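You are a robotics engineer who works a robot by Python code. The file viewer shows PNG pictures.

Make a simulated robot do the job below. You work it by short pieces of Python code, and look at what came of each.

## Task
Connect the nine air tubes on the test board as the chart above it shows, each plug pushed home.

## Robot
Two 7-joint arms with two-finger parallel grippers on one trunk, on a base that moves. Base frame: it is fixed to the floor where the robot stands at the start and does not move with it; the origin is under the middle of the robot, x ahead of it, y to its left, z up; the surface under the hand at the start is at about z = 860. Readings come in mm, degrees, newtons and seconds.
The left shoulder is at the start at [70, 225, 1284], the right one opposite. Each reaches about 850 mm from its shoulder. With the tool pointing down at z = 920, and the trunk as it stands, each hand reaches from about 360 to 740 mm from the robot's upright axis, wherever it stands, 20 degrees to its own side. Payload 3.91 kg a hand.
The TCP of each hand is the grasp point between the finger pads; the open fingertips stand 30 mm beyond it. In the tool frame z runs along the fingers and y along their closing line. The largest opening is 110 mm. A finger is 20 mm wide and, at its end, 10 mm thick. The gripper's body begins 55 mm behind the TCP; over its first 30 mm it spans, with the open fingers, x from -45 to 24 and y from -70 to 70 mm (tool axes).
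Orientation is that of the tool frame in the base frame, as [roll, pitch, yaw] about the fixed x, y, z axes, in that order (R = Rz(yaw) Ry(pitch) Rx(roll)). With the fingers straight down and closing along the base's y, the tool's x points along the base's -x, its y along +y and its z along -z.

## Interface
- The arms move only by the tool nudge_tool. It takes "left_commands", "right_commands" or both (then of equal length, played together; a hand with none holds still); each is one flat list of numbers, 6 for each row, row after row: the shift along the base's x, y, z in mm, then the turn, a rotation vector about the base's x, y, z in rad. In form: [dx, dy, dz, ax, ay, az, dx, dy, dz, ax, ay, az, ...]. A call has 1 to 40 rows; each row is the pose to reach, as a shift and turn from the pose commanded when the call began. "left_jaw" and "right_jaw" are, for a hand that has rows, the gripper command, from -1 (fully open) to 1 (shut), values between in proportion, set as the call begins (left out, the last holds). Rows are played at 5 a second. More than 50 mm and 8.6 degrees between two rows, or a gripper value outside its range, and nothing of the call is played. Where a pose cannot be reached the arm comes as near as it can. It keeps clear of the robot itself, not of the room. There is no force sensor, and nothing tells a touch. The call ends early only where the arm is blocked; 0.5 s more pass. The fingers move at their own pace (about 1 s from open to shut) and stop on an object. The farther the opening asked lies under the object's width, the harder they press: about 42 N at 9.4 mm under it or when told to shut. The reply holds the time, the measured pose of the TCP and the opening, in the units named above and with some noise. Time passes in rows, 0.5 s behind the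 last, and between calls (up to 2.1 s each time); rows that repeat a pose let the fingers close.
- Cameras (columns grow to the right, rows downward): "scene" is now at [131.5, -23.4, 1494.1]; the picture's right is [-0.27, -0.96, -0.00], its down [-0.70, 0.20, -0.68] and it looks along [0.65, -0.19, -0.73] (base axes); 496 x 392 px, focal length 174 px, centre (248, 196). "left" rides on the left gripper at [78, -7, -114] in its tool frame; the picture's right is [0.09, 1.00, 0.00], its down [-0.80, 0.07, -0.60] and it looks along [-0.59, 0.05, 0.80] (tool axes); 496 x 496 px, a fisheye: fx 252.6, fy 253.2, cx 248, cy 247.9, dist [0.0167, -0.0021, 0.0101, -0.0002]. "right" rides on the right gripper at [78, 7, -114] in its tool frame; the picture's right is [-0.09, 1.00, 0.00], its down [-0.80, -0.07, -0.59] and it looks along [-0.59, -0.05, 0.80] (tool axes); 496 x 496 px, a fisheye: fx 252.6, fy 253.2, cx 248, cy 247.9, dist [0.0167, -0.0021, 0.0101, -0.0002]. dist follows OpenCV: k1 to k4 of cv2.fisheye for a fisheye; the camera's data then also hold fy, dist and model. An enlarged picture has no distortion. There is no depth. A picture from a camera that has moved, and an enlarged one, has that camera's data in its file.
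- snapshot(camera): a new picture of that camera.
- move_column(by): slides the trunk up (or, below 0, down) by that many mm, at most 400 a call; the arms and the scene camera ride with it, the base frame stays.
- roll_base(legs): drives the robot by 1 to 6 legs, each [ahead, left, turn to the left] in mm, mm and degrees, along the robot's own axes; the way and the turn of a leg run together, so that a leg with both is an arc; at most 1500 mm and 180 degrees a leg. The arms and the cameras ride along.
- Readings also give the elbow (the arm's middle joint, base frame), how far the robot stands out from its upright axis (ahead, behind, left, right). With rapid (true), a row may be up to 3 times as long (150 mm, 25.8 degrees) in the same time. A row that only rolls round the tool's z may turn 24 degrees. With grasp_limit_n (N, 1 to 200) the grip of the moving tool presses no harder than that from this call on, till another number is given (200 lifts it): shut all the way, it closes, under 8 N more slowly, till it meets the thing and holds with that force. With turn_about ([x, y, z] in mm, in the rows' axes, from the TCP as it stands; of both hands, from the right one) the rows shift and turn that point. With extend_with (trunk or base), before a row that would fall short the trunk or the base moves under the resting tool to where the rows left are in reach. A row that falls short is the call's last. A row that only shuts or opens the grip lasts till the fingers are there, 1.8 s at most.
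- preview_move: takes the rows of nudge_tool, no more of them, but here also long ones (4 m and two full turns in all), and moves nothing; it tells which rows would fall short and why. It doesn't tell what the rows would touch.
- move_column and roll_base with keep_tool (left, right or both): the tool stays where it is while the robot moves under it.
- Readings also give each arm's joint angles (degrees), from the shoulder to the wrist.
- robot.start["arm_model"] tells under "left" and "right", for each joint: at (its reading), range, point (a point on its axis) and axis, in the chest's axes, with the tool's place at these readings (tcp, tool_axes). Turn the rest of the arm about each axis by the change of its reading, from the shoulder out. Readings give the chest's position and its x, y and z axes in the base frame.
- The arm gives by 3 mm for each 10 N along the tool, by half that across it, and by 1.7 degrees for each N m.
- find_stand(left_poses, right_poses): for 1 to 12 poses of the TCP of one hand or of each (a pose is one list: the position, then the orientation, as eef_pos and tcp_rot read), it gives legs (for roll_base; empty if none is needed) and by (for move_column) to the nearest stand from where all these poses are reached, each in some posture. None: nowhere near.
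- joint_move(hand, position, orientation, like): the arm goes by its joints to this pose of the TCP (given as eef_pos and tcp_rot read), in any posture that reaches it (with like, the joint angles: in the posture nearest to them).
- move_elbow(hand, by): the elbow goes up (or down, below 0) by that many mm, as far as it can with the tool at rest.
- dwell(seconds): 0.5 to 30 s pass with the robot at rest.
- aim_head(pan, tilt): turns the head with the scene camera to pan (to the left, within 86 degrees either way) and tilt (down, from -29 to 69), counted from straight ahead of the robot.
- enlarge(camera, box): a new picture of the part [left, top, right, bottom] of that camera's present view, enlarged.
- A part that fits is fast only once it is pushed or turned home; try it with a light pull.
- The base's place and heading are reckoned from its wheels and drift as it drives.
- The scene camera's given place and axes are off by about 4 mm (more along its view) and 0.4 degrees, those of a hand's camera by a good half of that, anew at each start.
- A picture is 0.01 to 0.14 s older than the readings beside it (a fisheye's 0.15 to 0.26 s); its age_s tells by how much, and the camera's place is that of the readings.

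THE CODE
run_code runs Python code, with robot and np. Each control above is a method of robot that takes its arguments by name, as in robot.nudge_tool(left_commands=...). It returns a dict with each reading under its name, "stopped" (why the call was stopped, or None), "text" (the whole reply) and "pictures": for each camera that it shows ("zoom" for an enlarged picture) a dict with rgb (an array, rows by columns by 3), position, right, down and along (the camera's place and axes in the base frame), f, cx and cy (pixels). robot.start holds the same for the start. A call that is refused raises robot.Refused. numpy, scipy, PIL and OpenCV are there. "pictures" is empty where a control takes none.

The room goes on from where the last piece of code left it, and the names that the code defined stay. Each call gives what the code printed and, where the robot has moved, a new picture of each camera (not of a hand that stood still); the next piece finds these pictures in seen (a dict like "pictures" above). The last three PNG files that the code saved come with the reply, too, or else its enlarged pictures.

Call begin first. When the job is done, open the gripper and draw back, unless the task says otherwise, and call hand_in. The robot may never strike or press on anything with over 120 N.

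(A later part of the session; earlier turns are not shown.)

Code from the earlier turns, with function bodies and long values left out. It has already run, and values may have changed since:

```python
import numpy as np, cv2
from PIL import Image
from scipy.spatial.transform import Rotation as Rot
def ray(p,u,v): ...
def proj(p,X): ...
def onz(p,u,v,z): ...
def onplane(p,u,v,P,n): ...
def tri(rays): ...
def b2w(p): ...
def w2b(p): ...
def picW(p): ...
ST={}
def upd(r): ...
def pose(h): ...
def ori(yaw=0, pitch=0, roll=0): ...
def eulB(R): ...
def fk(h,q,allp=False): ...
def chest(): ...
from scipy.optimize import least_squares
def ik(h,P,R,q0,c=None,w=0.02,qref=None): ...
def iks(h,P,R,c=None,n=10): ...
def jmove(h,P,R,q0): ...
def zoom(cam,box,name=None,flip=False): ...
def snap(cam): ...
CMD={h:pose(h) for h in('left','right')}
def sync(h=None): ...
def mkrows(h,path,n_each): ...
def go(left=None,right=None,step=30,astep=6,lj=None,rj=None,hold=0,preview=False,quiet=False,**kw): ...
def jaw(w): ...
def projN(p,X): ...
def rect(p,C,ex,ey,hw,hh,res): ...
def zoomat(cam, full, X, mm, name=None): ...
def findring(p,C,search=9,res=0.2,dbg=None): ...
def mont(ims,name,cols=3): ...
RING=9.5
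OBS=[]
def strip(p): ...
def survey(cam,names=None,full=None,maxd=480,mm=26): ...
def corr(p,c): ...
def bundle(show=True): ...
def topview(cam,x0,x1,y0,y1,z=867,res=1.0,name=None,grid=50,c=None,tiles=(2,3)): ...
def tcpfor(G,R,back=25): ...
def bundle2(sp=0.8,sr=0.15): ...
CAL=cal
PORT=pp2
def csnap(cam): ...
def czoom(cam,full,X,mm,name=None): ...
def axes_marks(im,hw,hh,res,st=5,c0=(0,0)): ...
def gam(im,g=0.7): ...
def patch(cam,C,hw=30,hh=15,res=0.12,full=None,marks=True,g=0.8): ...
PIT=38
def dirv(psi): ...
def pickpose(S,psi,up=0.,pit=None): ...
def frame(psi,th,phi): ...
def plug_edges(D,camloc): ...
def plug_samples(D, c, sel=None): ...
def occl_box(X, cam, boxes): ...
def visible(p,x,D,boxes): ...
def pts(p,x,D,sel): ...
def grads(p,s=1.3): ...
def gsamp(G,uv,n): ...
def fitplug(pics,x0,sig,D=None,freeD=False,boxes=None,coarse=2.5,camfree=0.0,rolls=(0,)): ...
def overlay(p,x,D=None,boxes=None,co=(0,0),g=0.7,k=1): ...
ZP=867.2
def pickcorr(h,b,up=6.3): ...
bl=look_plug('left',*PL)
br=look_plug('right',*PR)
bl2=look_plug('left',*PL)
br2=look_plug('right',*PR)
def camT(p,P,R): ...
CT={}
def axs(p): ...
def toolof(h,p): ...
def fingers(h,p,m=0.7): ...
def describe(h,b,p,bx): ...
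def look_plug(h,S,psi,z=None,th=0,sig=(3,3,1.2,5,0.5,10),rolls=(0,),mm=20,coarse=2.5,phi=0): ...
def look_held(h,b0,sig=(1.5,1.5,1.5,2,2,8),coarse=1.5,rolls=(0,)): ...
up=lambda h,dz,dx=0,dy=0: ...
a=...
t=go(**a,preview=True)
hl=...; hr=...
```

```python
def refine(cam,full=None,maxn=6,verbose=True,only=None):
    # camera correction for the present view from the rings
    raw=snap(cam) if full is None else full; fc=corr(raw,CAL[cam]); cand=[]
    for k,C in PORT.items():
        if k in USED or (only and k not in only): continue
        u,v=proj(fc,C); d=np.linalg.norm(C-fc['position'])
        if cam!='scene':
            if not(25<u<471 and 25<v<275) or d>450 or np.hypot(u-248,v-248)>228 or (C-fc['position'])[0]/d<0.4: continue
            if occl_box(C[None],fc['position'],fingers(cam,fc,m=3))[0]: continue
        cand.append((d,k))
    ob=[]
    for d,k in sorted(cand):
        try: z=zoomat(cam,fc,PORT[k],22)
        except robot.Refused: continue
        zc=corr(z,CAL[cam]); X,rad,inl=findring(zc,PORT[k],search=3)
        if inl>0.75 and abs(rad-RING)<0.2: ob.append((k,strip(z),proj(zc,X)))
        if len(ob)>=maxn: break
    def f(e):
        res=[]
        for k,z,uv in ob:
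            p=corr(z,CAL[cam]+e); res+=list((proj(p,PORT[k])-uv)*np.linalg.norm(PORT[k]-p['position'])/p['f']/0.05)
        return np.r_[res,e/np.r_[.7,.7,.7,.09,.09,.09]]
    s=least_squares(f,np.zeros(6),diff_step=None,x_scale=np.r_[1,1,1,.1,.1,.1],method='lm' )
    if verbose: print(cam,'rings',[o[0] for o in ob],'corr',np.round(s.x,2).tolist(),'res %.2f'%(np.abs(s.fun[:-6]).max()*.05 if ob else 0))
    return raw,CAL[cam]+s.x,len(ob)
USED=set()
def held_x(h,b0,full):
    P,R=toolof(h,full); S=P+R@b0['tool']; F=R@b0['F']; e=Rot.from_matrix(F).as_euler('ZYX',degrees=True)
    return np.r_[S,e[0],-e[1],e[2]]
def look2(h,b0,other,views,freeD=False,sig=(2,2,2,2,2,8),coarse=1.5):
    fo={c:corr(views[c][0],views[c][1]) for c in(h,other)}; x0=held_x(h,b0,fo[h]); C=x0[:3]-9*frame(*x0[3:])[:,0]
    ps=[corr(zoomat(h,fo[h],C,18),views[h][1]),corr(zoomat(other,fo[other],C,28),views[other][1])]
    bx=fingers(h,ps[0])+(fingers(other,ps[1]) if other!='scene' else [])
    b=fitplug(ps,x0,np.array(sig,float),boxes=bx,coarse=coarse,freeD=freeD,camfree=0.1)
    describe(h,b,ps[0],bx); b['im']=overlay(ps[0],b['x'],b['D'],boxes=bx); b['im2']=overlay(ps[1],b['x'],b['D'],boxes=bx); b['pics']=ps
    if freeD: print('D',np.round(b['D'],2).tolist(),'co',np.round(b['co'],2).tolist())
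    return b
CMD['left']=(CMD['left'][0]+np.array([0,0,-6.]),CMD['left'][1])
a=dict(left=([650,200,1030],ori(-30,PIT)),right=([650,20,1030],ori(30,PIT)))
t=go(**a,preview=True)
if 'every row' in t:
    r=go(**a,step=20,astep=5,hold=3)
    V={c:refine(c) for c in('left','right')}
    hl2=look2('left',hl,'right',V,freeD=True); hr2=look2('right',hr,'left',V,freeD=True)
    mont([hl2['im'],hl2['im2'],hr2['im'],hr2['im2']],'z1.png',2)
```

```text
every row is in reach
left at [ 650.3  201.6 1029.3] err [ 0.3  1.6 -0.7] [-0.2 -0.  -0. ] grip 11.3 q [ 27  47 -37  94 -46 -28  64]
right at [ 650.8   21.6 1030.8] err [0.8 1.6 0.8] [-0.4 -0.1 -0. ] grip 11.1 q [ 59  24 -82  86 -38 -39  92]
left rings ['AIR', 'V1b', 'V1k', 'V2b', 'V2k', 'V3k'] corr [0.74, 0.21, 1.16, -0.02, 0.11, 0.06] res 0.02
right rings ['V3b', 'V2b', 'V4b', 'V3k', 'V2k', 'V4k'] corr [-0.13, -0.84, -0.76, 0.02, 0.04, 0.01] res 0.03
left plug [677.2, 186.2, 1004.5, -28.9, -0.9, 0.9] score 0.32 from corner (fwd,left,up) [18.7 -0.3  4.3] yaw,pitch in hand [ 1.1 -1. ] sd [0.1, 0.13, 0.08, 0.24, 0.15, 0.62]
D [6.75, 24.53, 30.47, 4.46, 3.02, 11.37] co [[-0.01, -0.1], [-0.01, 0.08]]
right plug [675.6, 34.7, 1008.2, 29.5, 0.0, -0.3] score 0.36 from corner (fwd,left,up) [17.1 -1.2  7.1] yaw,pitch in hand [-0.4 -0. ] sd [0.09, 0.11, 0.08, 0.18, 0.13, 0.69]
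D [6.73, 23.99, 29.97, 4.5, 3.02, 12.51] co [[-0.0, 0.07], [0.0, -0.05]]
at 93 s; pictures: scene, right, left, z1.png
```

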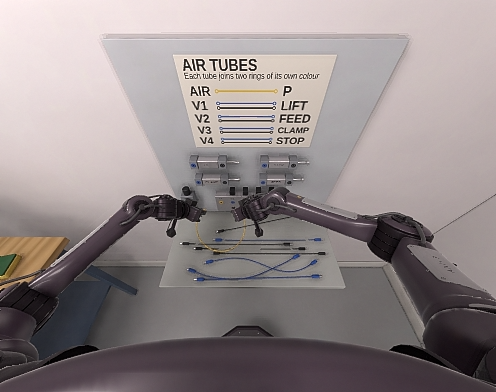

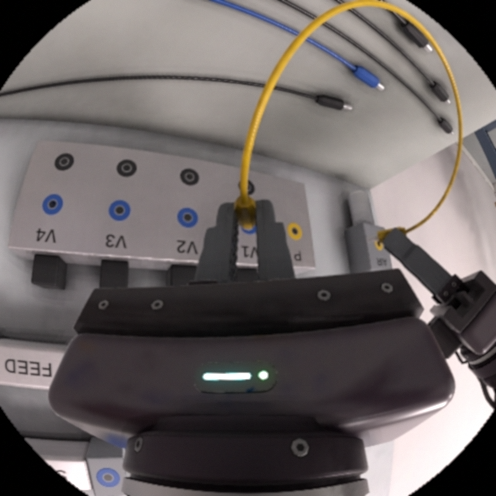

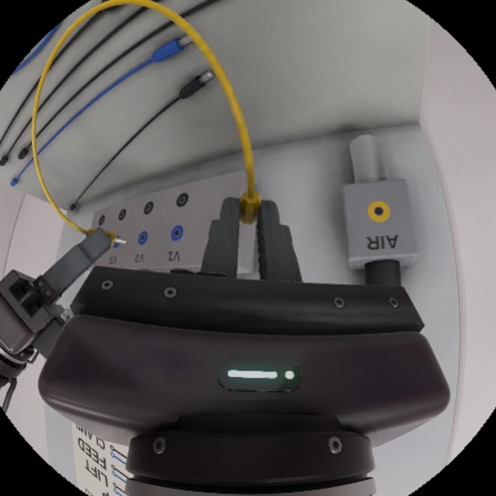

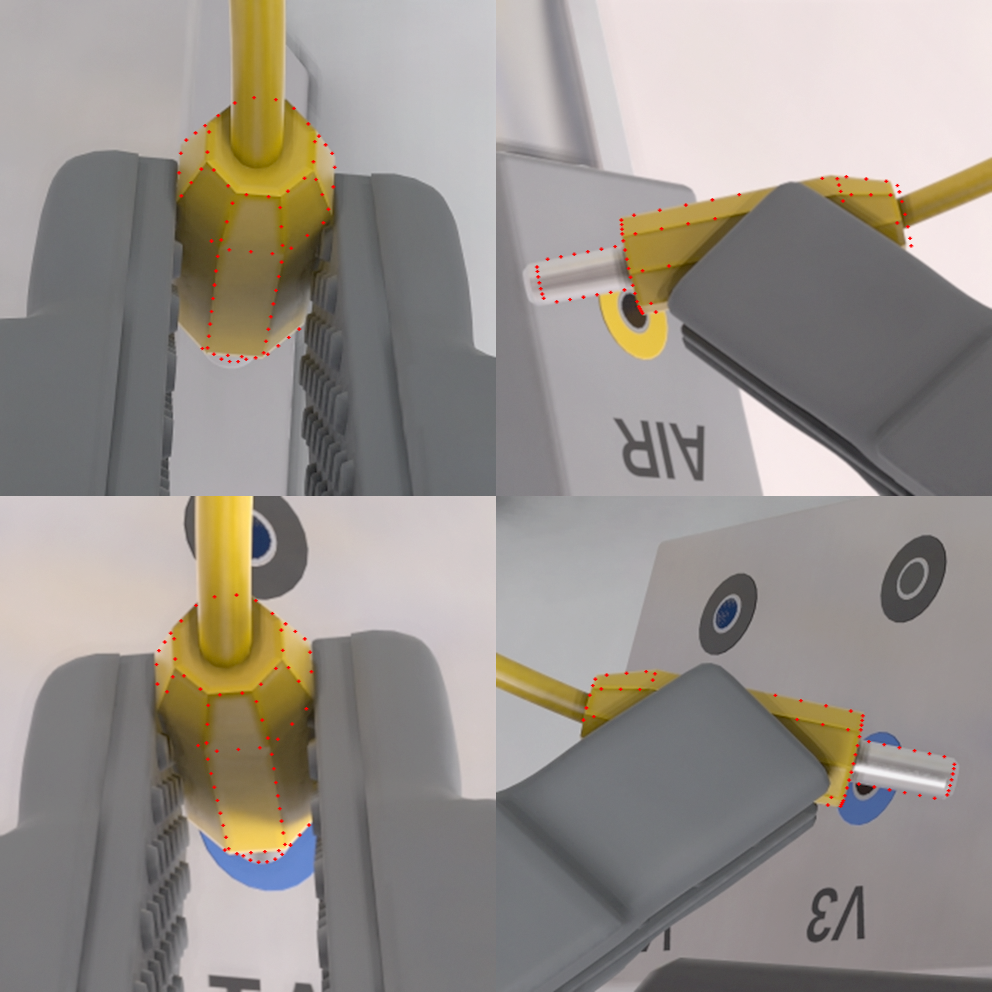

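```python
DIM=np.array([6.73,24,30,4.5,3.02,12.6])
hl2=look2('left',hl2,'right',V); hr2=look2('right',hr2,'left',V)
mont([hl2['im'],hl2['im2'],hr2['im'],hr2['im2']],'z1.png',2)
print('single')
a=look_held('left',hl2); a=look_held('right',hr2)
a=look_held('left',hl); a=look_held('right',hr)
for h,b in(('left',bl),('right',br)):
    p=b['pic']; bx=fingers(h,p,0.7)[:0]; c=fitplug([p],b['x'],np.array([3,3,1.2,5,.5,10]),boxes=None); describe(h,c,p,None)
```

```text
left plug [677.2, 186.1, 1004.6, -29.2, -0.4, 0.8] score 0.33 from corner (fwd,left,up) [18.7 -0.5  4.4] yaw,pitch in hand [ 0.7 -0.5] sd [0.09, 0.12, 0.08, 0.2, 0.11, 0.62]
right plug [675.7, 34.7, 1008.2, 29.6, -0.0, -0.4] score 0.36 from corner (fwd,left,up) [17.1 -1.2  7.1] yaw,pitch in hand [-0.4 -0.1] sd [0.08, 0.11, 0.08, 0.17, 0.11, 0.66]
single
left plug [674.9, 186.0, 1004.8, -29.1, -1.0, 0.2] score 0.30 from corner (fwd,left,up) [17.9 -0.5  4.4] yaw,pitch in hand [ 0.9 -1. ] sd [0.63, 0.32, 0.27, 0.24, 0.29, 0.73]
right plug [676.4, 35.1, 1009.0, 29.5, 0.2, -0.3] score 0.34 from corner (fwd,left,up) [17.  -1.2  7.3] yaw,pitch in hand [-0.4  0.1] sd [0.63, 0.33, 0.27, 0.18, 0.23, 0.75]
left plug [674.2, 186.4, 1005.0, -29.0, -1.3, 0.3] score 0.29 from corner (fwd,left,up) [17.  -0.5  4.7] yaw,pitch in hand [ 1.  -1.4] sd [0.63, 0.32, 0.27, 0.24, 0.3, 0.73]
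right plug [675.8, 34.8, 1009.2, 29.4, -0.0, -0.2] score 0.34 from corner (fwd,left,up) [16.3 -1.1  7.5] yaw,pitch in hand [-0.4 -0.1] sd [0.64, 0.33, 0.28, 0.18, 0.24, 0.75]
left plug [629.0, 230.1, 867.2, 92.8, -0.4, 0.7] score 0.28 from corner (fwd,left,up) [17.9 -1.   5. ] yaw,pitch in hand [ 0.5 -0.7] sd [0.07, 0.53, 0.21, 0.14, 0.2, 0.7]
right plug [649.7, -268.1, 867.3, -87.8, -1.0, -1.3] score 0.26 from corner (fwd,left,up) [15.7 -1.4  7.3] yaw,pitch in hand [ 0.1 -1.1] sd [0.06, 0.59, 0.21, 0.16, 0.25, 0.67]
at 93 s; pictures: z1.png
```

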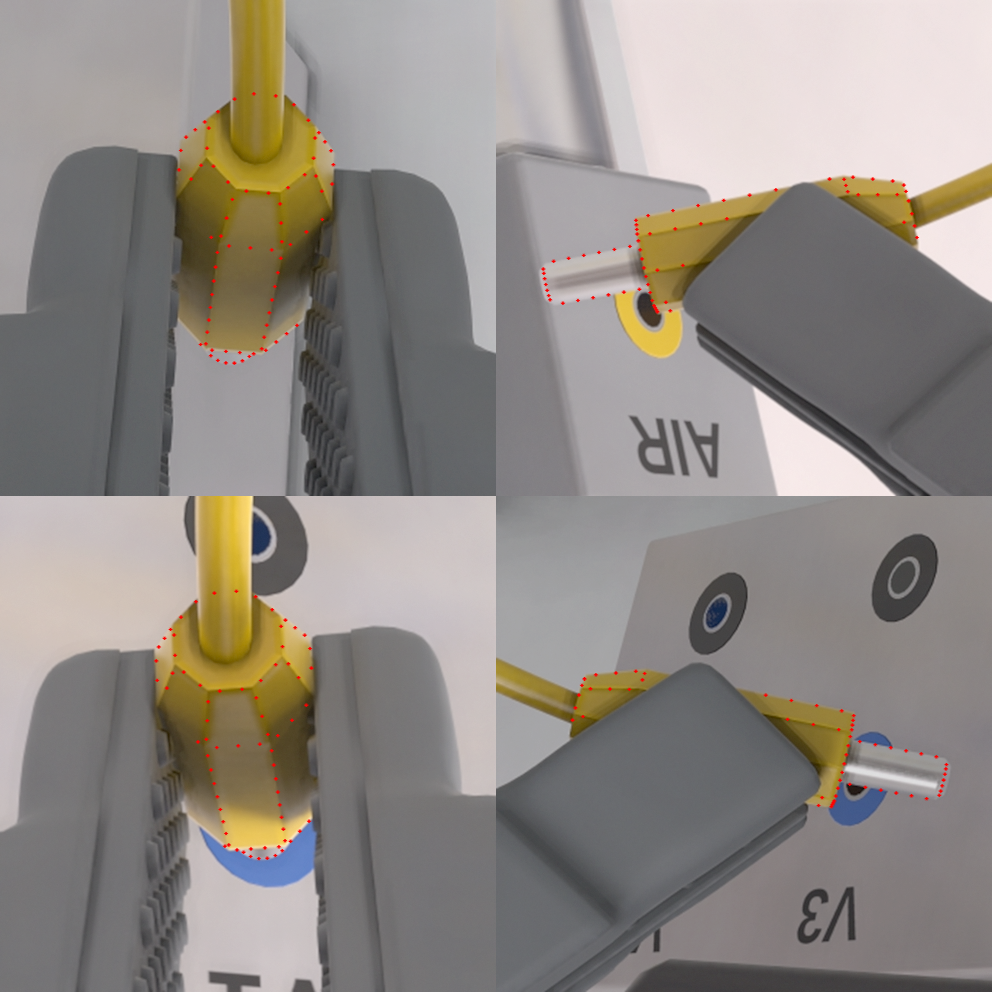

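```python
NB=np.array([1,-0.0036,0]); NB/=np.linalg.norm(NB)
TGT={'left':np.array([19.,-0.5,4.4]),'right':np.array([17.5,-1.2,7.0])}
HELD={'left':hl2,'right':hr2}
def minrot(a,b):
    v=np.cross(a,b); s=np.linalg.norm(v)
    return np.eye(3) if s<1e-9 else Rot.from_rotvec(v/s*np.arctan2(s,a@b)).as_matrix()
def portpose(h,k,gap,roll=0,off=(0,0,0)):
    # gap: shoulder to face
    b=HELD[h]; R=ori(0,PIT,roll); R=minrot(R@b['ax'],NB)@R
    return (PORT[k]-NB*gap+np.array(off)-R@b['tool'],R)
def where(h,k,view=None,verbose=True):
    v=view or refine(h,verbose=verbose); fc=corr(v[0],v[1]); P,R=toolof(h,fc); b=HELD[h]
    S=P+R@b['tool']; a=R@b['ax']; tip=S+a*DIM[5]
    e=tip-PORT[k]; lat=e-NB*(e@NB); gap=(PORT[k]-S)@NB; ang=np.degrees(np.cross(a,NB))
    print('  %s->%s gap %.2f tip off (y,z) %.2f %.2f  angle(y,z) %.2f %.2f rings %d'%(h,k,gap,lat[1],lat[2],ang[1],ang[2],v[2]))
    return dict(gap=gap,lat=lat,a=a,tip=tip,P=P,R=R,v=v,fc=fc)
def align(h,k,gap=17.,n=4,tol=0.25):
    for i in range(n):
        w=where(h,k,verbose=False)
        ang=np.degrees(np.arccos(min(1,w['a']@NB)))
        if np.linalg.norm(w['lat'])<tol and ang<0.6 and abs(w['gap']-gap)<1.2: return w
        Q=minrot(w['a'],NB) if ang>0.3 else np.eye(3); P,R=CMD[h]; arm=w['tip']-w['P']
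        d=-w['lat']+NB*(w['gap']-gap)-(Q@arm-arm)
        r=go(**{h:(P+d,Q@R)},hold=2,quiet=True)
    return where(h,k,verbose=False)
a=dict(left=[portpose('left','AIR',45),portpose('left','AIR',19)],right=([655,70,1030],ori(30,PIT)))
t=go(**a,preview=True)
if 'every row' in t:
    r=go(**a,step=15,astep=5,hold=3)
    w=align('left','AIR')
    V={'left':w['v'],'right':refine('right')}
    b=look2('left',HELD['left'],'right',V)
    mont([b['im'],b['im2']],'z1.png',2)
```

```text
every row is in reach
left at [ 688.6  278.3 1011.1] err [0.3 0.7 0.3] [ 0.2 -0.2  0. ] grip 11.3 q [ 25  45 -36  88 -34 -42  74]
right at [ 656.    72.  1030.9] err [1.  2.  0.9] [-0.4 -0.1 -0.1] grip 11.1 q [ 59  15 -81  79 -38 -41  92]
  left->AIR gap 18.40 tip off (y,z) 1.26 -0.05  angle(y,z) 0.19 0.04 rings 3
  left->AIR gap 16.57 tip off (y,z) 0.00 -0.23  angle(y,z) 0.19 0.03 rings 3
right rings ['V2b', 'V1b', 'V3b', 'V2k', 'V1k', 'V3k'] corr [-0.77, -0.4, -0.23, 0.05, -0.02, 0.04] res 0.02
left plug [720.4, 276.6, 985.3, -0.6, 0.6, 1.0] score 0.40 from corner (fwd,left,up) [18.9 -0.6  4.3] yaw,pitch in hand [ 0.4 -0.1] sd [0.11, 0.11, 0.08, 0.13, 0.1, 0.62]
at 96 s; pictures: scene, right, left, z1.png
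```

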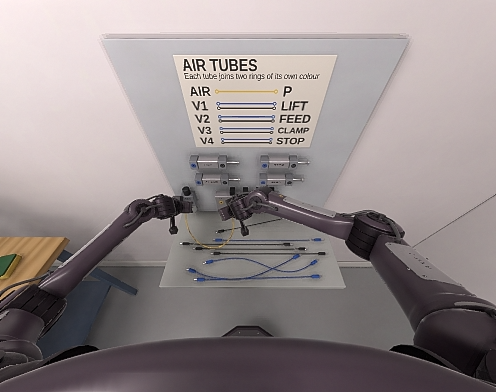

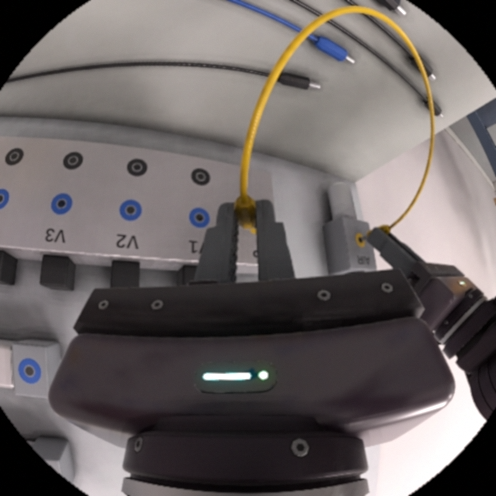

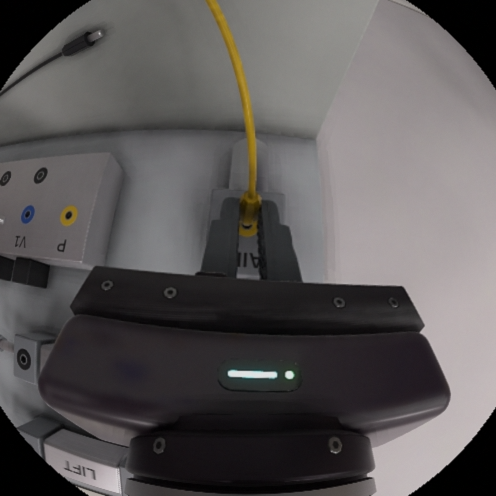

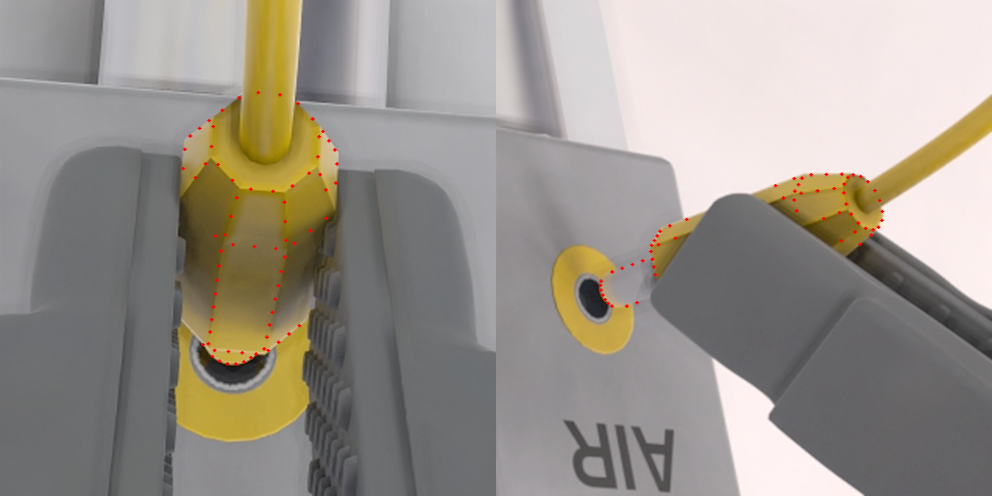

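```python
HELD['left']=b
def adv(h,d,step=3,lat=(0,0,0),**kw):
    return go(**{h:(CMD[h][0]+NB*d+np.array(lat),CMD[h][1])},step=step,hold=2,quiet=True,**kw)
ims=[]
for d in(8,5,4):
    adv('left',d); w=where('left','AIR',verbose=False)
    ims.append(gam(czoom('right',csnap('right'),PORT['AIR']-NB*12,30)['rgb']))
mont(ims,'z1.png')
```

```text
left->AIR gap 9.54 tip off (y,z) 0.07 -0.23  angle(y,z) 0.48 0.37 rings 2
  left->AIR gap 5.31 tip off (y,z) 0.06 -0.20  angle(y,z) 0.37 0.40 rings 2
  left->AIR gap 3.66 tip off (y,z) -0.34 -0.41  angle(y,z) 0.07 0.41 rings 2
at 99 s; pictures: scene, left, z1.png
```

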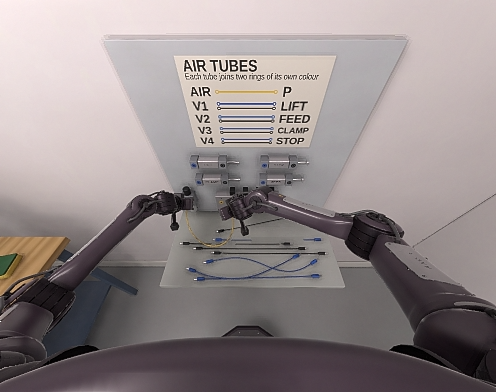

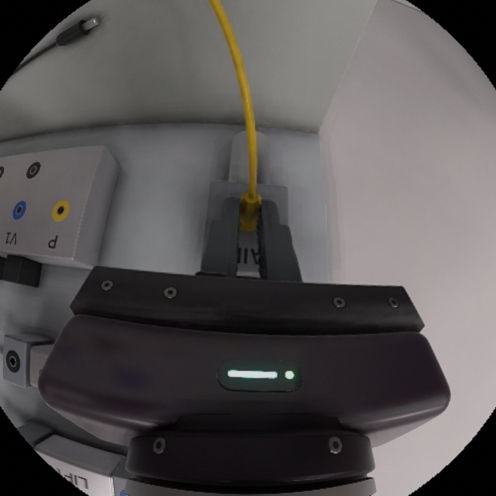

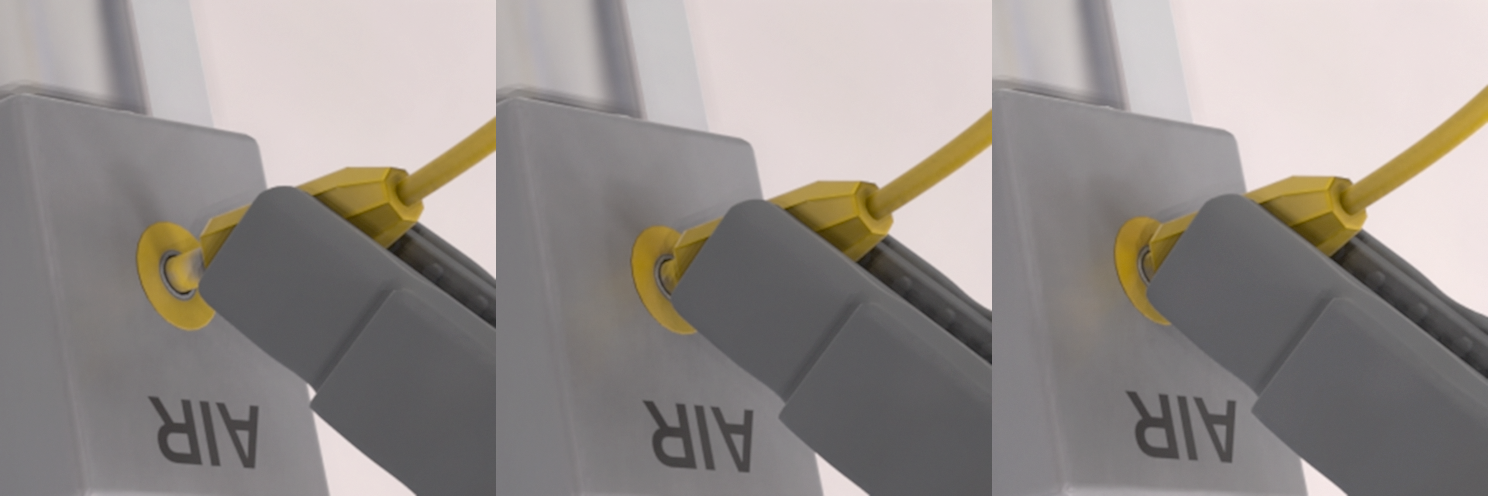

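```python
ims=[]
for d in(2.5,2.5):
    adv('left',d); w=where('left','AIR',verbose=False); print(pose('left')[0]-CMD['left'][0])
    ims.append(gam(czoom('right',csnap('right'),PORT['AIR']-NB*12,30)['rgb']))
    if w['gap']<0.8: break
V={'left':w['v'],'right':refine('right')}
b=look2('left',HELD['left'],'right',V); print('gap',(PORT['AIR']-b['x'][:3])@NB)
mont(ims+[b['im2']],'z1.png')
```

```text
left->AIR gap 0.25 tip off (y,z) -0.20 -0.51  angle(y,z) 0.14 0.46 rings 1
[-3.8 -0.3  0.2]
right rings ['V2b', 'V1b', 'V3b', 'V2k', 'V1k', 'V3k'] corr [-0.71, 0.11, 0.83, 0.0, 0.01, -0.02] res 0.01
left plug [735.9, 276.6, 985.4, -0.5, -0.0, 0.4] score 0.31 from corner (fwd,left,up) [18.2 -0.5  4.6] yaw,pitch in hand [ 0.6 -0.3] sd [0.11, 0.11, 0.09, 0.15, 0.11, 0.6]
gap 0.9002336061169093
at 100 s; pictures: scene, left, z1.png
```

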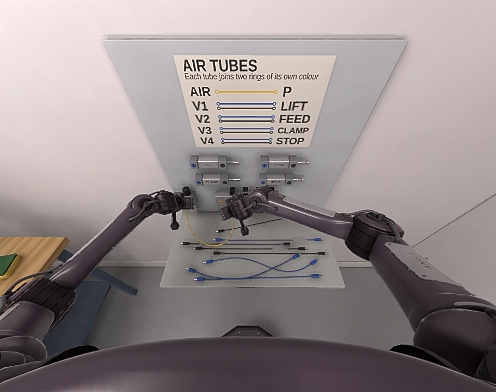

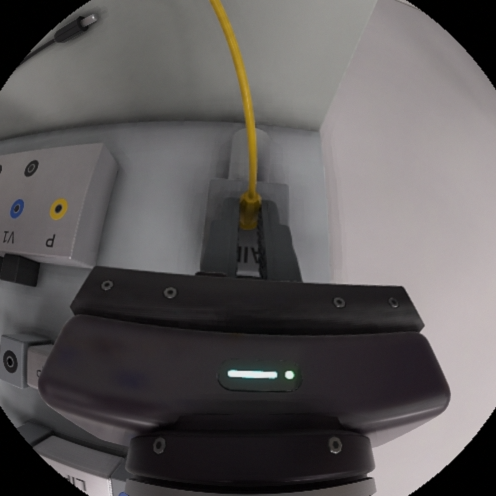

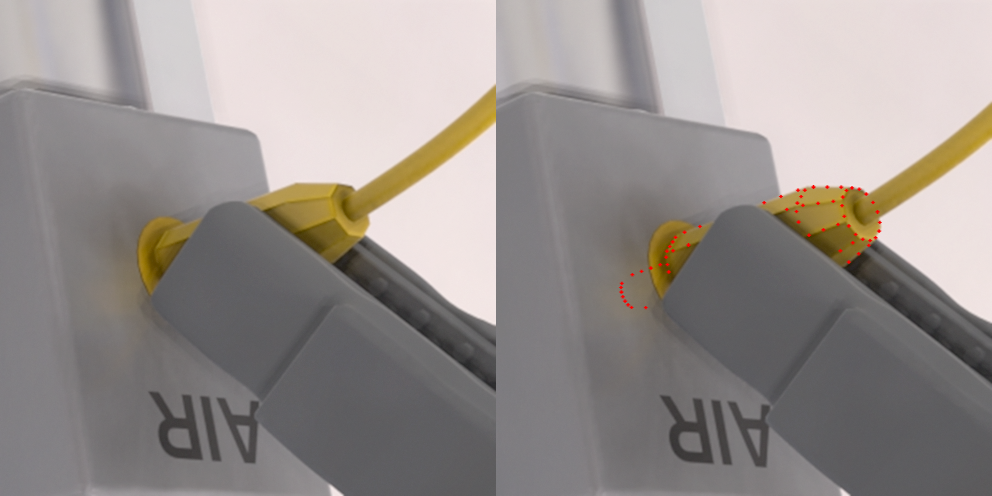

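```python
ims=[]
for d in(2.5,-5.5,-3):
    adv('left',d); print(d,pose('left')[0]-CMD['left'][0])
    V={'left':refine('left',verbose=False),'right':refine('right',verbose=False)}
    b=look2('left',b,'right',V); print('gap',(PORT['AIR']-b['x'][:3])@NB); ims.append(b['im2'])
mont(ims,'z1.png')
```

```text
2.5 [-3.7  1.5  0.7]
left plug [737.1, 276.6, 985.4, -0.3, -0.1, 0.9] score 0.30 from corner (fwd,left,up) [18.5 -0.5  4.5] yaw,pitch in hand [ 0.7 -0.2] sd [0.12, 0.11, 0.09, 0.17, 0.12, 0.61]
gap -0.2897872176930466
-5.5 [1.6 1.4 0.5]
left plug [736.7, 276.2, 985.5, -0.2, 0.1, 0.9] score 0.31 from corner (fwd,left,up) [17.6 -0.5  4.8] yaw,pitch in hand [ 0.7 -0.5] sd [0.11, 0.11, 0.09, 0.16, 0.12, 0.6]
gap 0.1420627784284448
-3 [4.4 1.4 0.3]
left plug [737.1, 277.3, 985.0, 0.5, 0.1, 0.3] score 0.29 from corner (fwd,left,up) [19.  -0.2  4. ] yaw,pitch in hand [ 1.4 -0.7] sd [0.12, 0.12, 0.09, 0.17, 0.12, 0.65]
gap -0.3268906453405713
at 102 s; pictures: scene, z1.png
```

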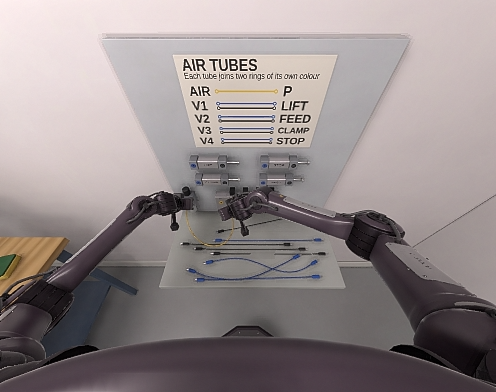

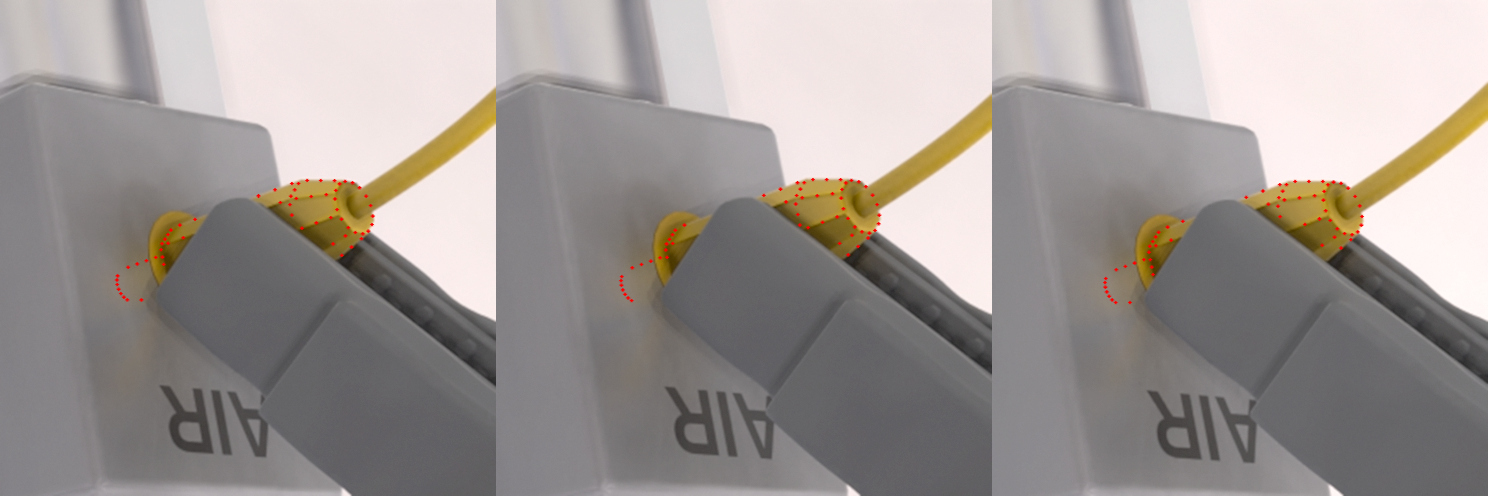

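```python
def release(h,k,back=45,w=24):
    go(**{h:CMD[h],h[0]+'j':jaw(w)},hold=4,quiet=True); USED.add(k)
    P,R=CMD[h]; return go(**{h:(P-R[:,2]*back,R)},step=12,quiet=True)
adv('left',3.7); release('left','AIR')
a=dict(left=[([650,290,1055],ori(-35,PIT))]*3,right=[([655,100,1020],ori(10,PIT)),portpose('right','P',40),portpose('right','P',19)])
t=go(**a,preview=True)
if 'every row' in t:
    r=go(**a,step=15,astep=5,hold=3)
    V={'right':refine('right'),'left':refine('left')}
    b=look2('right',HELD['right'],'left',V); HELD['right']=b
    w=align('right','P')
    V={'right':w['v'],'left':refine('left')}
    b=look2('right',HELD['right'],'left',V)
    mont([b['im'],b['im2']],'z1.png',2)
```

```text
every row is in reach
left at [ 651.2  291.1 1053.9] err [ 1.2  1.1 -1.1] [-0.3 -0.3  0.1] grip 24.2 q [ 25  56 -29  90 -53 -14  57]
right at [ 691.   125.  1010.6] err [1.4 2.4 2.5] [-0.4 -0.  -0.1] grip 11.1 q [ 56  -8 -77  50 -31 -58 104]
right rings ['V1b', 'V1k', 'V2b', 'V2k', 'V3b', 'V3k'] corr [0.15, -0.17, 0.29, 0.12, 0.02, 0.05] res 0.04
left rings ['P', 'V1k', 'V2k'] corr [-0.03, -0.11, -0.5, 0.01, 0.02, 0.07] res 0.05
right plug [719.4, 124.5, 986.1, 0.1, 0.4, -0.0] score 0.39 from corner (fwd,left,up) [17.2 -1.1  7.2] yaw,pitch in hand [-0.1  0.2] sd [0.13, 0.11, 0.1, 0.14, 0.11, 0.68]
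  right->P gap 16.90 tip off (y,z) 3.03 0.72  angle(y,z) 0.39 -0.27 rings 6
  right->P gap 17.45 tip off (y,z) -0.78 -0.18  angle(y,z) -0.20 0.19 rings 6
  right->P gap 17.20 tip off (y,z) -0.14 -0.36  angle(y,z) -0.23 0.22 rings 6
  right->P gap 15.95 tip off (y,z) -1.02 0.17  angle(y,z) 0.15 -0.08 rings 6
  right->P gap 18.13 tip off (y,z) 0.62 -0.43  angle(y,z) 0.11 -0.17 rings 6
left rings ['P', 'V2k'] corr [-0.11, -0.05, -0.02, 0.04, 0.0, 0.06] res 0.01
right plug [718.3, 122.1, 985.0, 0.0, 0.1, 0.5] score 0.37 from corner (fwd,left,up) [17.4 -1.1  7.1] yaw,pitch in hand [-0.   0.2] sd [0.13, 0.11, 0.1, 0.14, 0.11, 0.68]
at 112 s; pictures: scene, right, left, z1.png
```

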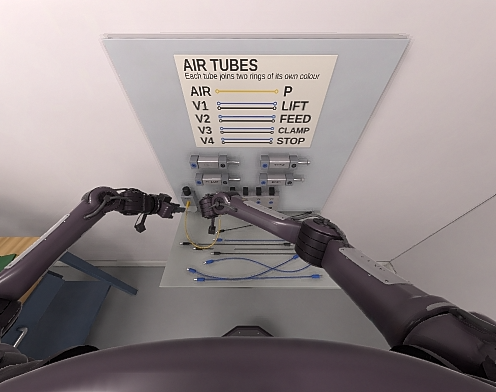

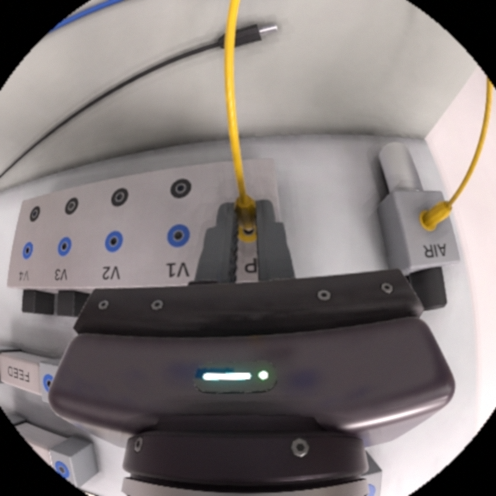

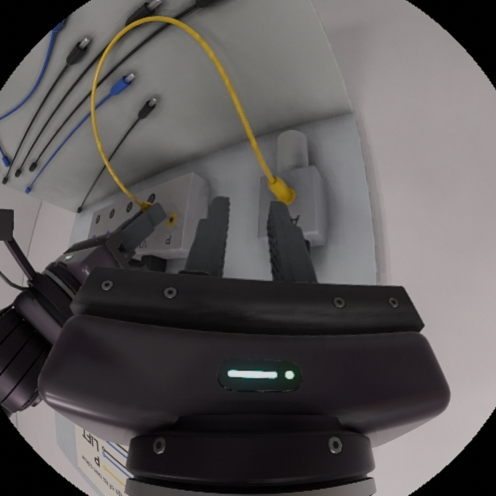

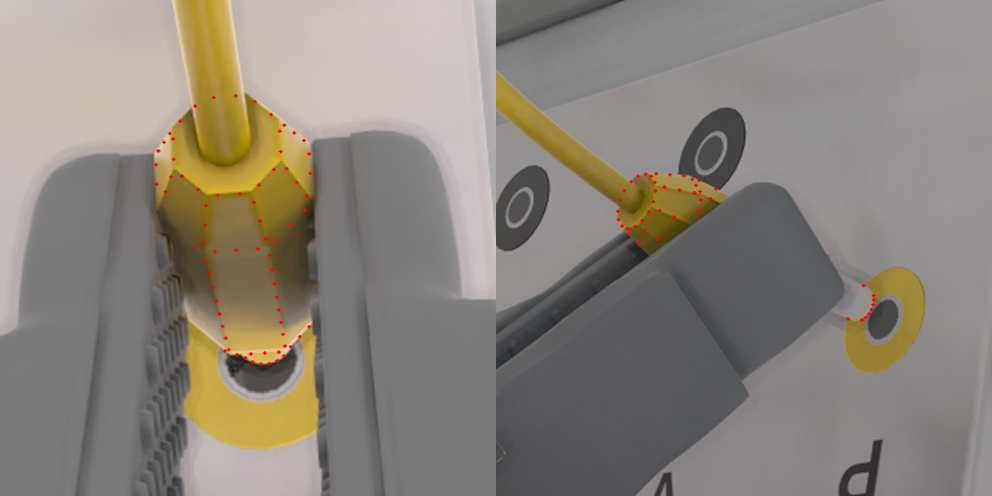

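```python
HELD['right']=b
def push(h,k,w,over=6.0):
    adv(h,w['gap']-8,lat=-0.6*w['lat']); w=where(h,k,verbose=False)
    if w['gap']>11.5: print('NOT ENTERED'); return False
    adv(h,8+over,step=2.5); w=where(h,k,verbose=False); e1=(pose(h)[0]-CMD[h][0])@NB; g1=w['gap']
    if w['gap']>0.6:
        adv(h,2,step=2); w=where(h,k,verbose=False); over+=2; g1=w['gap']
    if w['gap']>1.0: print('NOT HOME'); return False
    adv(h,-over-3.5,step=3); w=where(h,k,verbose=False); e2=(pose(h)[0]-CMD[h][0])@NB
    print('  lag pushing %.1f, pulling %.1f; gap %.2f -> %.2f'%(e1,e2,g1,w['gap']))
    adv(h,3.5)
    return w['gap']<1.2
ok=push('right','P',w); print(ok)
V={'right':refine('right'),'left':refine('left')}
b=look2('right',HELD['right'],'left',V); print('gap',(PORT['P']-b['x'][:3])@NB)
mont([b['im'],b['im2']],'z1.png',2)
```

```text
right->P gap 8.95 tip off (y,z) -0.01 -0.04  angle(y,z) -0.01 -0.18 rings 6
  right->P gap -0.33 tip off (y,z) 0.06 -0.01  angle(y,z) -0.54 -0.18 rings 6
  right->P gap -0.36 tip off (y,z) 0.03 0.02  angle(y,z) 0.05 -0.12 rings 6
  lag pushing -4.3, pulling 4.9; gap -0.33 -> -0.36
True
right rings ['V1b', 'V1k', 'V2b', 'V2k', 'V3b', 'V3k'] corr [-0.9, 0.62, 0.14, 0.14, -0.01, -0.01] res 0.04
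left rings ['V1k', 'V2b', 'V2k'] corr [0.47, -0.44, -0.55, 0.02, 0.02, 0.03] res 0.02
right plug [736.5, 121.5, 985.3, 0.0, -0.3, 0.1] score 0.28 from corner (fwd,left,up) [17.3 -1.   7. ] yaw,pitch in hand [ 0.1 -0.1] sd [0.14, 0.12, 0.1, 0.18, 0.13, 0.67]
gap -0.2552744678410413
at 118 s; pictures: scene, right, z1.png
```

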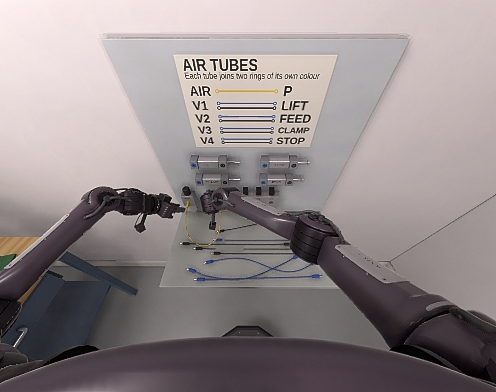

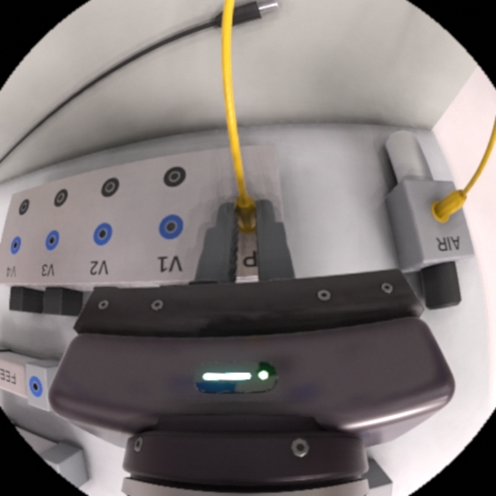

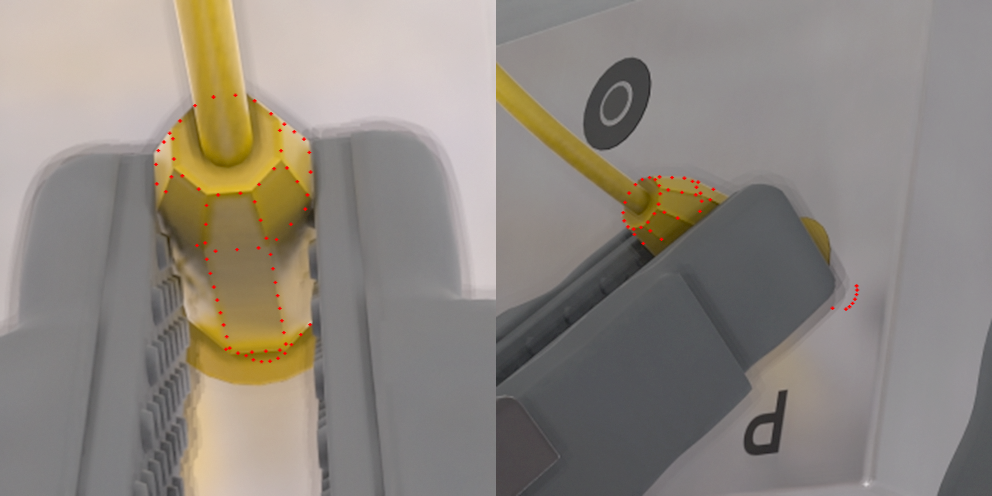

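```python
release('right','P')
a=dict(left=([620,330,1090],ori(-25,PIT)),right=[([640,60,1080],ori(0,PIT)),([580,-200,1060],ori(40,PIT))])
t=go(**a,preview=True)
if 'every row' in t:
    r=go(**a,hold=2)
    tv=topview('scene',380,780,-380,340,res=0.65,name='z1.png')
```

```text
every row is in reach
left at [ 621.7  329.7 1089.7] err [ 1.7 -0.3 -0.3] [ 0.   0.1 -0.2] grip 24.2 q [ 17  67 -23 101 -51 -14  71]
right at [ 581.3 -198.7 1059.1] err [ 1.3  1.3 -0.9] [-0.1 -0.2  0. ] grip 24.3 q [ 41  66 -61 111 -40 -17  73]
at 124 s; pictures: scene, right, left, z1.png
```

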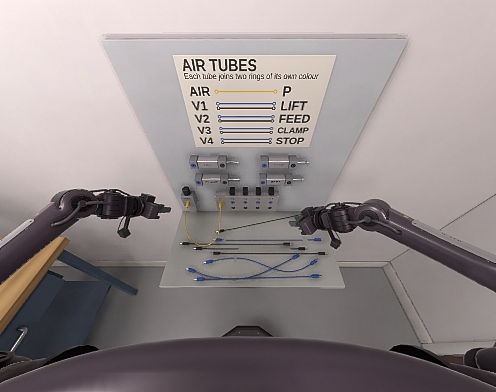

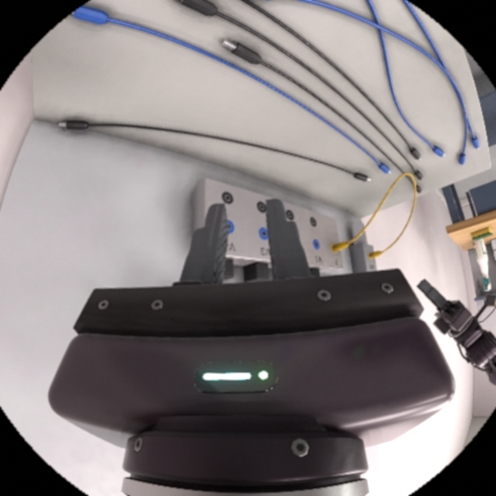

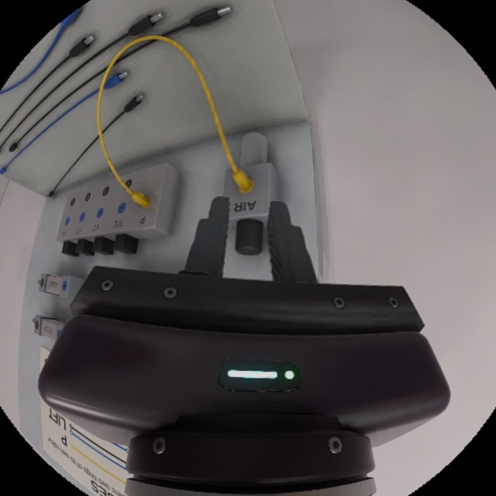

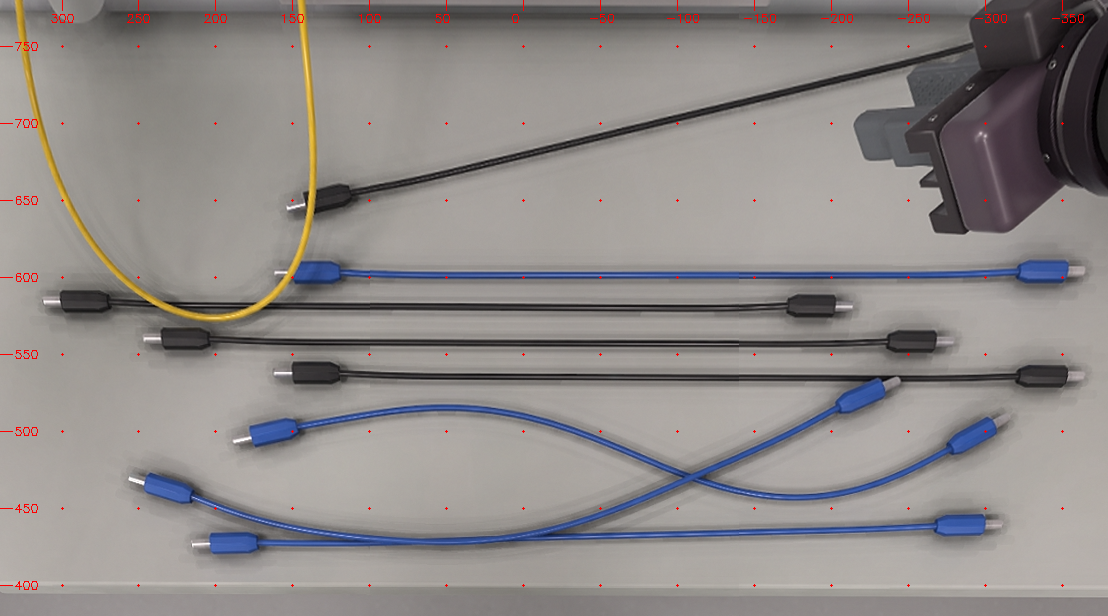

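```python
from scipy.optimize import minimize
LT=440.
def elastica(A,a,B,b,lg,X0=None,n=22,floor=863.):
    # A,B rear ends of plugs; a,b tube leaving directions; lg gravity length
    ds=LT/n; A=np.array(A,float);B=np.array(B,float);a=np.array(a,float);b=np.array(b,float)
    if X0 is None:
        t=np.linspace(0,1,n+1)[:,None]; m=220
        X0=(1-t)**3*A+3*(1-t)**2*t*(A+a*m+[0,0,-40])+3*(1-t)*t**2*(B+b*m+[0,0,-40])+t**3*B
    def f(z):
        X=np.vstack([A,z.reshape(-1,3),B]); E_=np.diff(X,axis=0); l=np.linalg.norm(E_,axis=1); T=E_/l[:,None]
        TT=np.vstack([a,T,-b]); dT=np.diff(TT,axis=0); w=np.ones(n+1); w[[0,-1]]=2
        pen=np.minimum(X[:,2]-floor,0)
        e=0.5*(w*(dT**2).sum(1)).sum()/ds+ds*X[1:-1,2].sum()/lg**3+0.005*((l-ds)**2).sum()+0.001*(pen**2).sum()
        gT=(w[:-1,None]*dT[:-1]-w[1:,None]*dT[1:])/ds
        gE=(gT-T*(gT*T).sum(1,keepdims=True))/l[:,None]+0.01*(l-ds)[:,None]*T
        g=gE[:-1]-gE[1:]; g[:,2]+=ds/lg**3+0.002*pen[1:-1]
        return e*1e4,g.ravel()*1e4
    s=minimize(f,X0[1:-1].ravel(),jac=True,method='L-BFGS-B',options=dict(maxiter=6000,maxfun=9000,ftol=1e-14))
    return np.vstack([A,s.x.reshape(-1,3),B])
def hung(k1,k2,lg): return elastica(PORT[k1]-NB*30,-NB,PORT[k2]-NB*30,-NB,lg)
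Ls=csnap('left'); Rs=csnap('right'); Ss=csnap('scene')
ims=[]
cur={lg:hung('AIR','P',lg) for lg in(110,130,150,175)}
for p in(Ls,Rs):
    im=cv2.resize(p['rgb'],None,fx=1.5,fy=1.5)
    for (lg,X),col in zip(cur.items(),[(255,0,0),(0,200,0),(0,0,255),(255,0,255)]):
        for u,v in zip(*projN(p,X)): cv2.circle(im,(int(u*1.5),int(v*1.5)),2,col,-1)
    ims.append(im[:450])
for lg,X in cur.items(): print(lg,X[11])
mont(ims,'z1.png',2)
```

```text
110 [568.5 199.7 879.9]
130 [548.8 199.7 908.2]
150 [538.5 199.8 930.4]
175 [532.8 199.8 949.1]
at 124 s; pictures: z1.png
```

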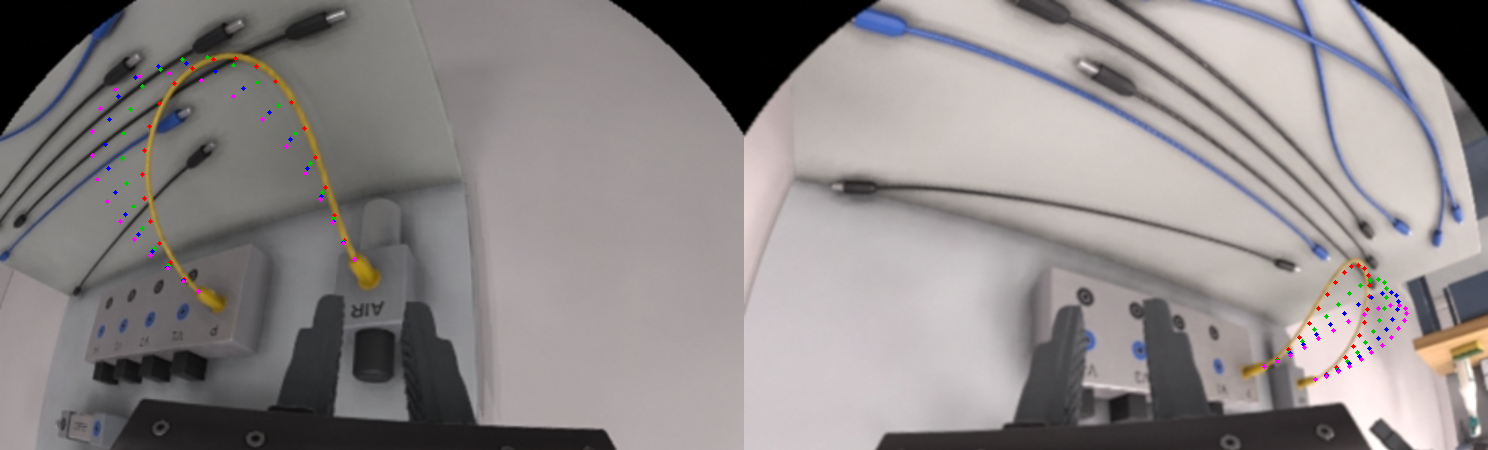

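```python
LG=107.
PAIRS={'1k':('V1k','LIFTk'),'1b':('V1b','LIFTb'),'2k':('V2k','FEEDk'),'2b':('V2b','FEEDb'),'3k':('V3k','CLAMPk'),'3b':('V3b','CLAMPb'),'4k':('V4k','STOPk'),'4b':('V4b','STOPb'),'Y':('P','AIR')}
from scipy.interpolate import CubicSpline
def dense(X,k1,k2):
    Y=CubicSpline(np.arange(len(X)),X)(np.linspace(0,len(X)-1,111))
    return np.vstack([PORT[k1]-NB*np.arange(0,30,4)[:,None],Y,(PORT[k2]-NB*np.arange(0,30,4)[:,None])[::-1]])
SH={t:dense(hung(*p,LG),*p) for t,p in PAIRS.items()}
im=np.full((620,1250,3),255,np.uint8)
cols={'1':(200,0,0),'2':(0,150,0),'3':(0,0,220),'4':(180,0,180),'Y':(200,160,0)}
for t,X in SH.items():
    th=1 if t[-1]=='k' else 2
    a=np.c_[(330-X[:,1])*1.4,(1270-X[:,2])*1.4].astype(np.int32); cv2.polylines(im,[a],False,cols[t[0]],th,cv2.LINE_AA)
    a=np.c_[800+(X[:,0]-480)*1.4,(1270-X[:,2])*1.4].astype(np.int32); cv2.polylines(im,[a],False,cols[t[0]],th,cv2.LINE_AA)
for k,C in PORT.items():
    c=(int((330-C[1])*1.4),int((1270-C[2])*1.4)); cv2.circle(im,c,13,(0,0,0),1); cv2.putText(im,k,(c[0]-20,c[1]-16),0,.4,(0,0,0),1)
for x in range(500,760,50): cv2.putText(im,str(x),(int(800+(x-480)*1.4)-10,600),0,.4,(0,0,0),1)
cv2.line(im,(0,574),(1250,574),(0,0,0),1)
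def gposes(k,roll=0,gap=0,pit=PIT):
    R=ori(0,pit,roll); t=np.array([10,0,30.])+ori(0,pit).T@np.array([18.5,0,6]); return PORT[k]-NB*gap-R@t,R
GB=[('fing',[-10,-22,-55],[10,22,30]),('body',[-45,-70,-115],[26,70,-55]),('wrist',[-48,-48,-240],[48,48,-115]),('cam',[30,-22,-145],[100,22,-100])]
P,R=gposes('V2b')
for nm,lo,hi in GB:
    a=np.array([P+R@[x,0,z] for x,z in((lo[0],lo[2]),(hi[0],lo[2]),(hi[0],hi[2]),(lo[0],hi[2]))]); cv2.polylines(im,[np.c_[800+(a[:,0]-480)*1.4,(1270-a[:,2])*1.4].astype(np.int32)],True,(120,120,120),1)
Image.fromarray(im).save('z1.png')
def intr(X,P,R):
    L_=(X-P)@R; out={}
    for nm,lo,hi in GB:
        d=np.minimum(L_-np.array(lo),np.array(hi)-L_).min(1)+2
        if d.max()>0: out[nm]=int(d.max())
    return out
for k in PORT:
    if k in USED: continue
    print(k,{t:intr(X,*gposes(k)) for t,X in SH.items() if k not in PAIRS[t] and intr(X,*gposes(k))})
```

```text
V1b {'1k': {'wrist': 24, 'cam': 3}, '3k': {'body': 16}}
V2b {}
V3b {'2b': {'body': 14}, '4b': {'wrist': 40, 'cam': 7}}
V4b {'2k': {'body': 10}, '2b': {'body': 14, 'cam': 0}}
V1k {'1b': {'fing': 11}, '3k': {'wrist': 22, 'cam': 8}}
V2k {'2b': {'fing': 11}}
V3k {'2b': {'wrist': 25}, '3b': {'fing': 11}, '4b': {'wrist': 38}}
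V4k {'2k': {'wrist': 0}, '2b': {'wrist': 24, 'cam': 0}, '4b': {'fing': 11, 'wrist': 2, 'cam': 1}}
LIFTb {}
LIFTk {}
STOPb {}
STOPk {}
CLAMPb {'1b': {'body': 16}}
CLAMPk {'1k': {'body': 17}}
FEEDb {'4b': {'body': 20}}
FEEDk {'4k': {'body': 17}}
at 124 s; pictures: z1.png
```

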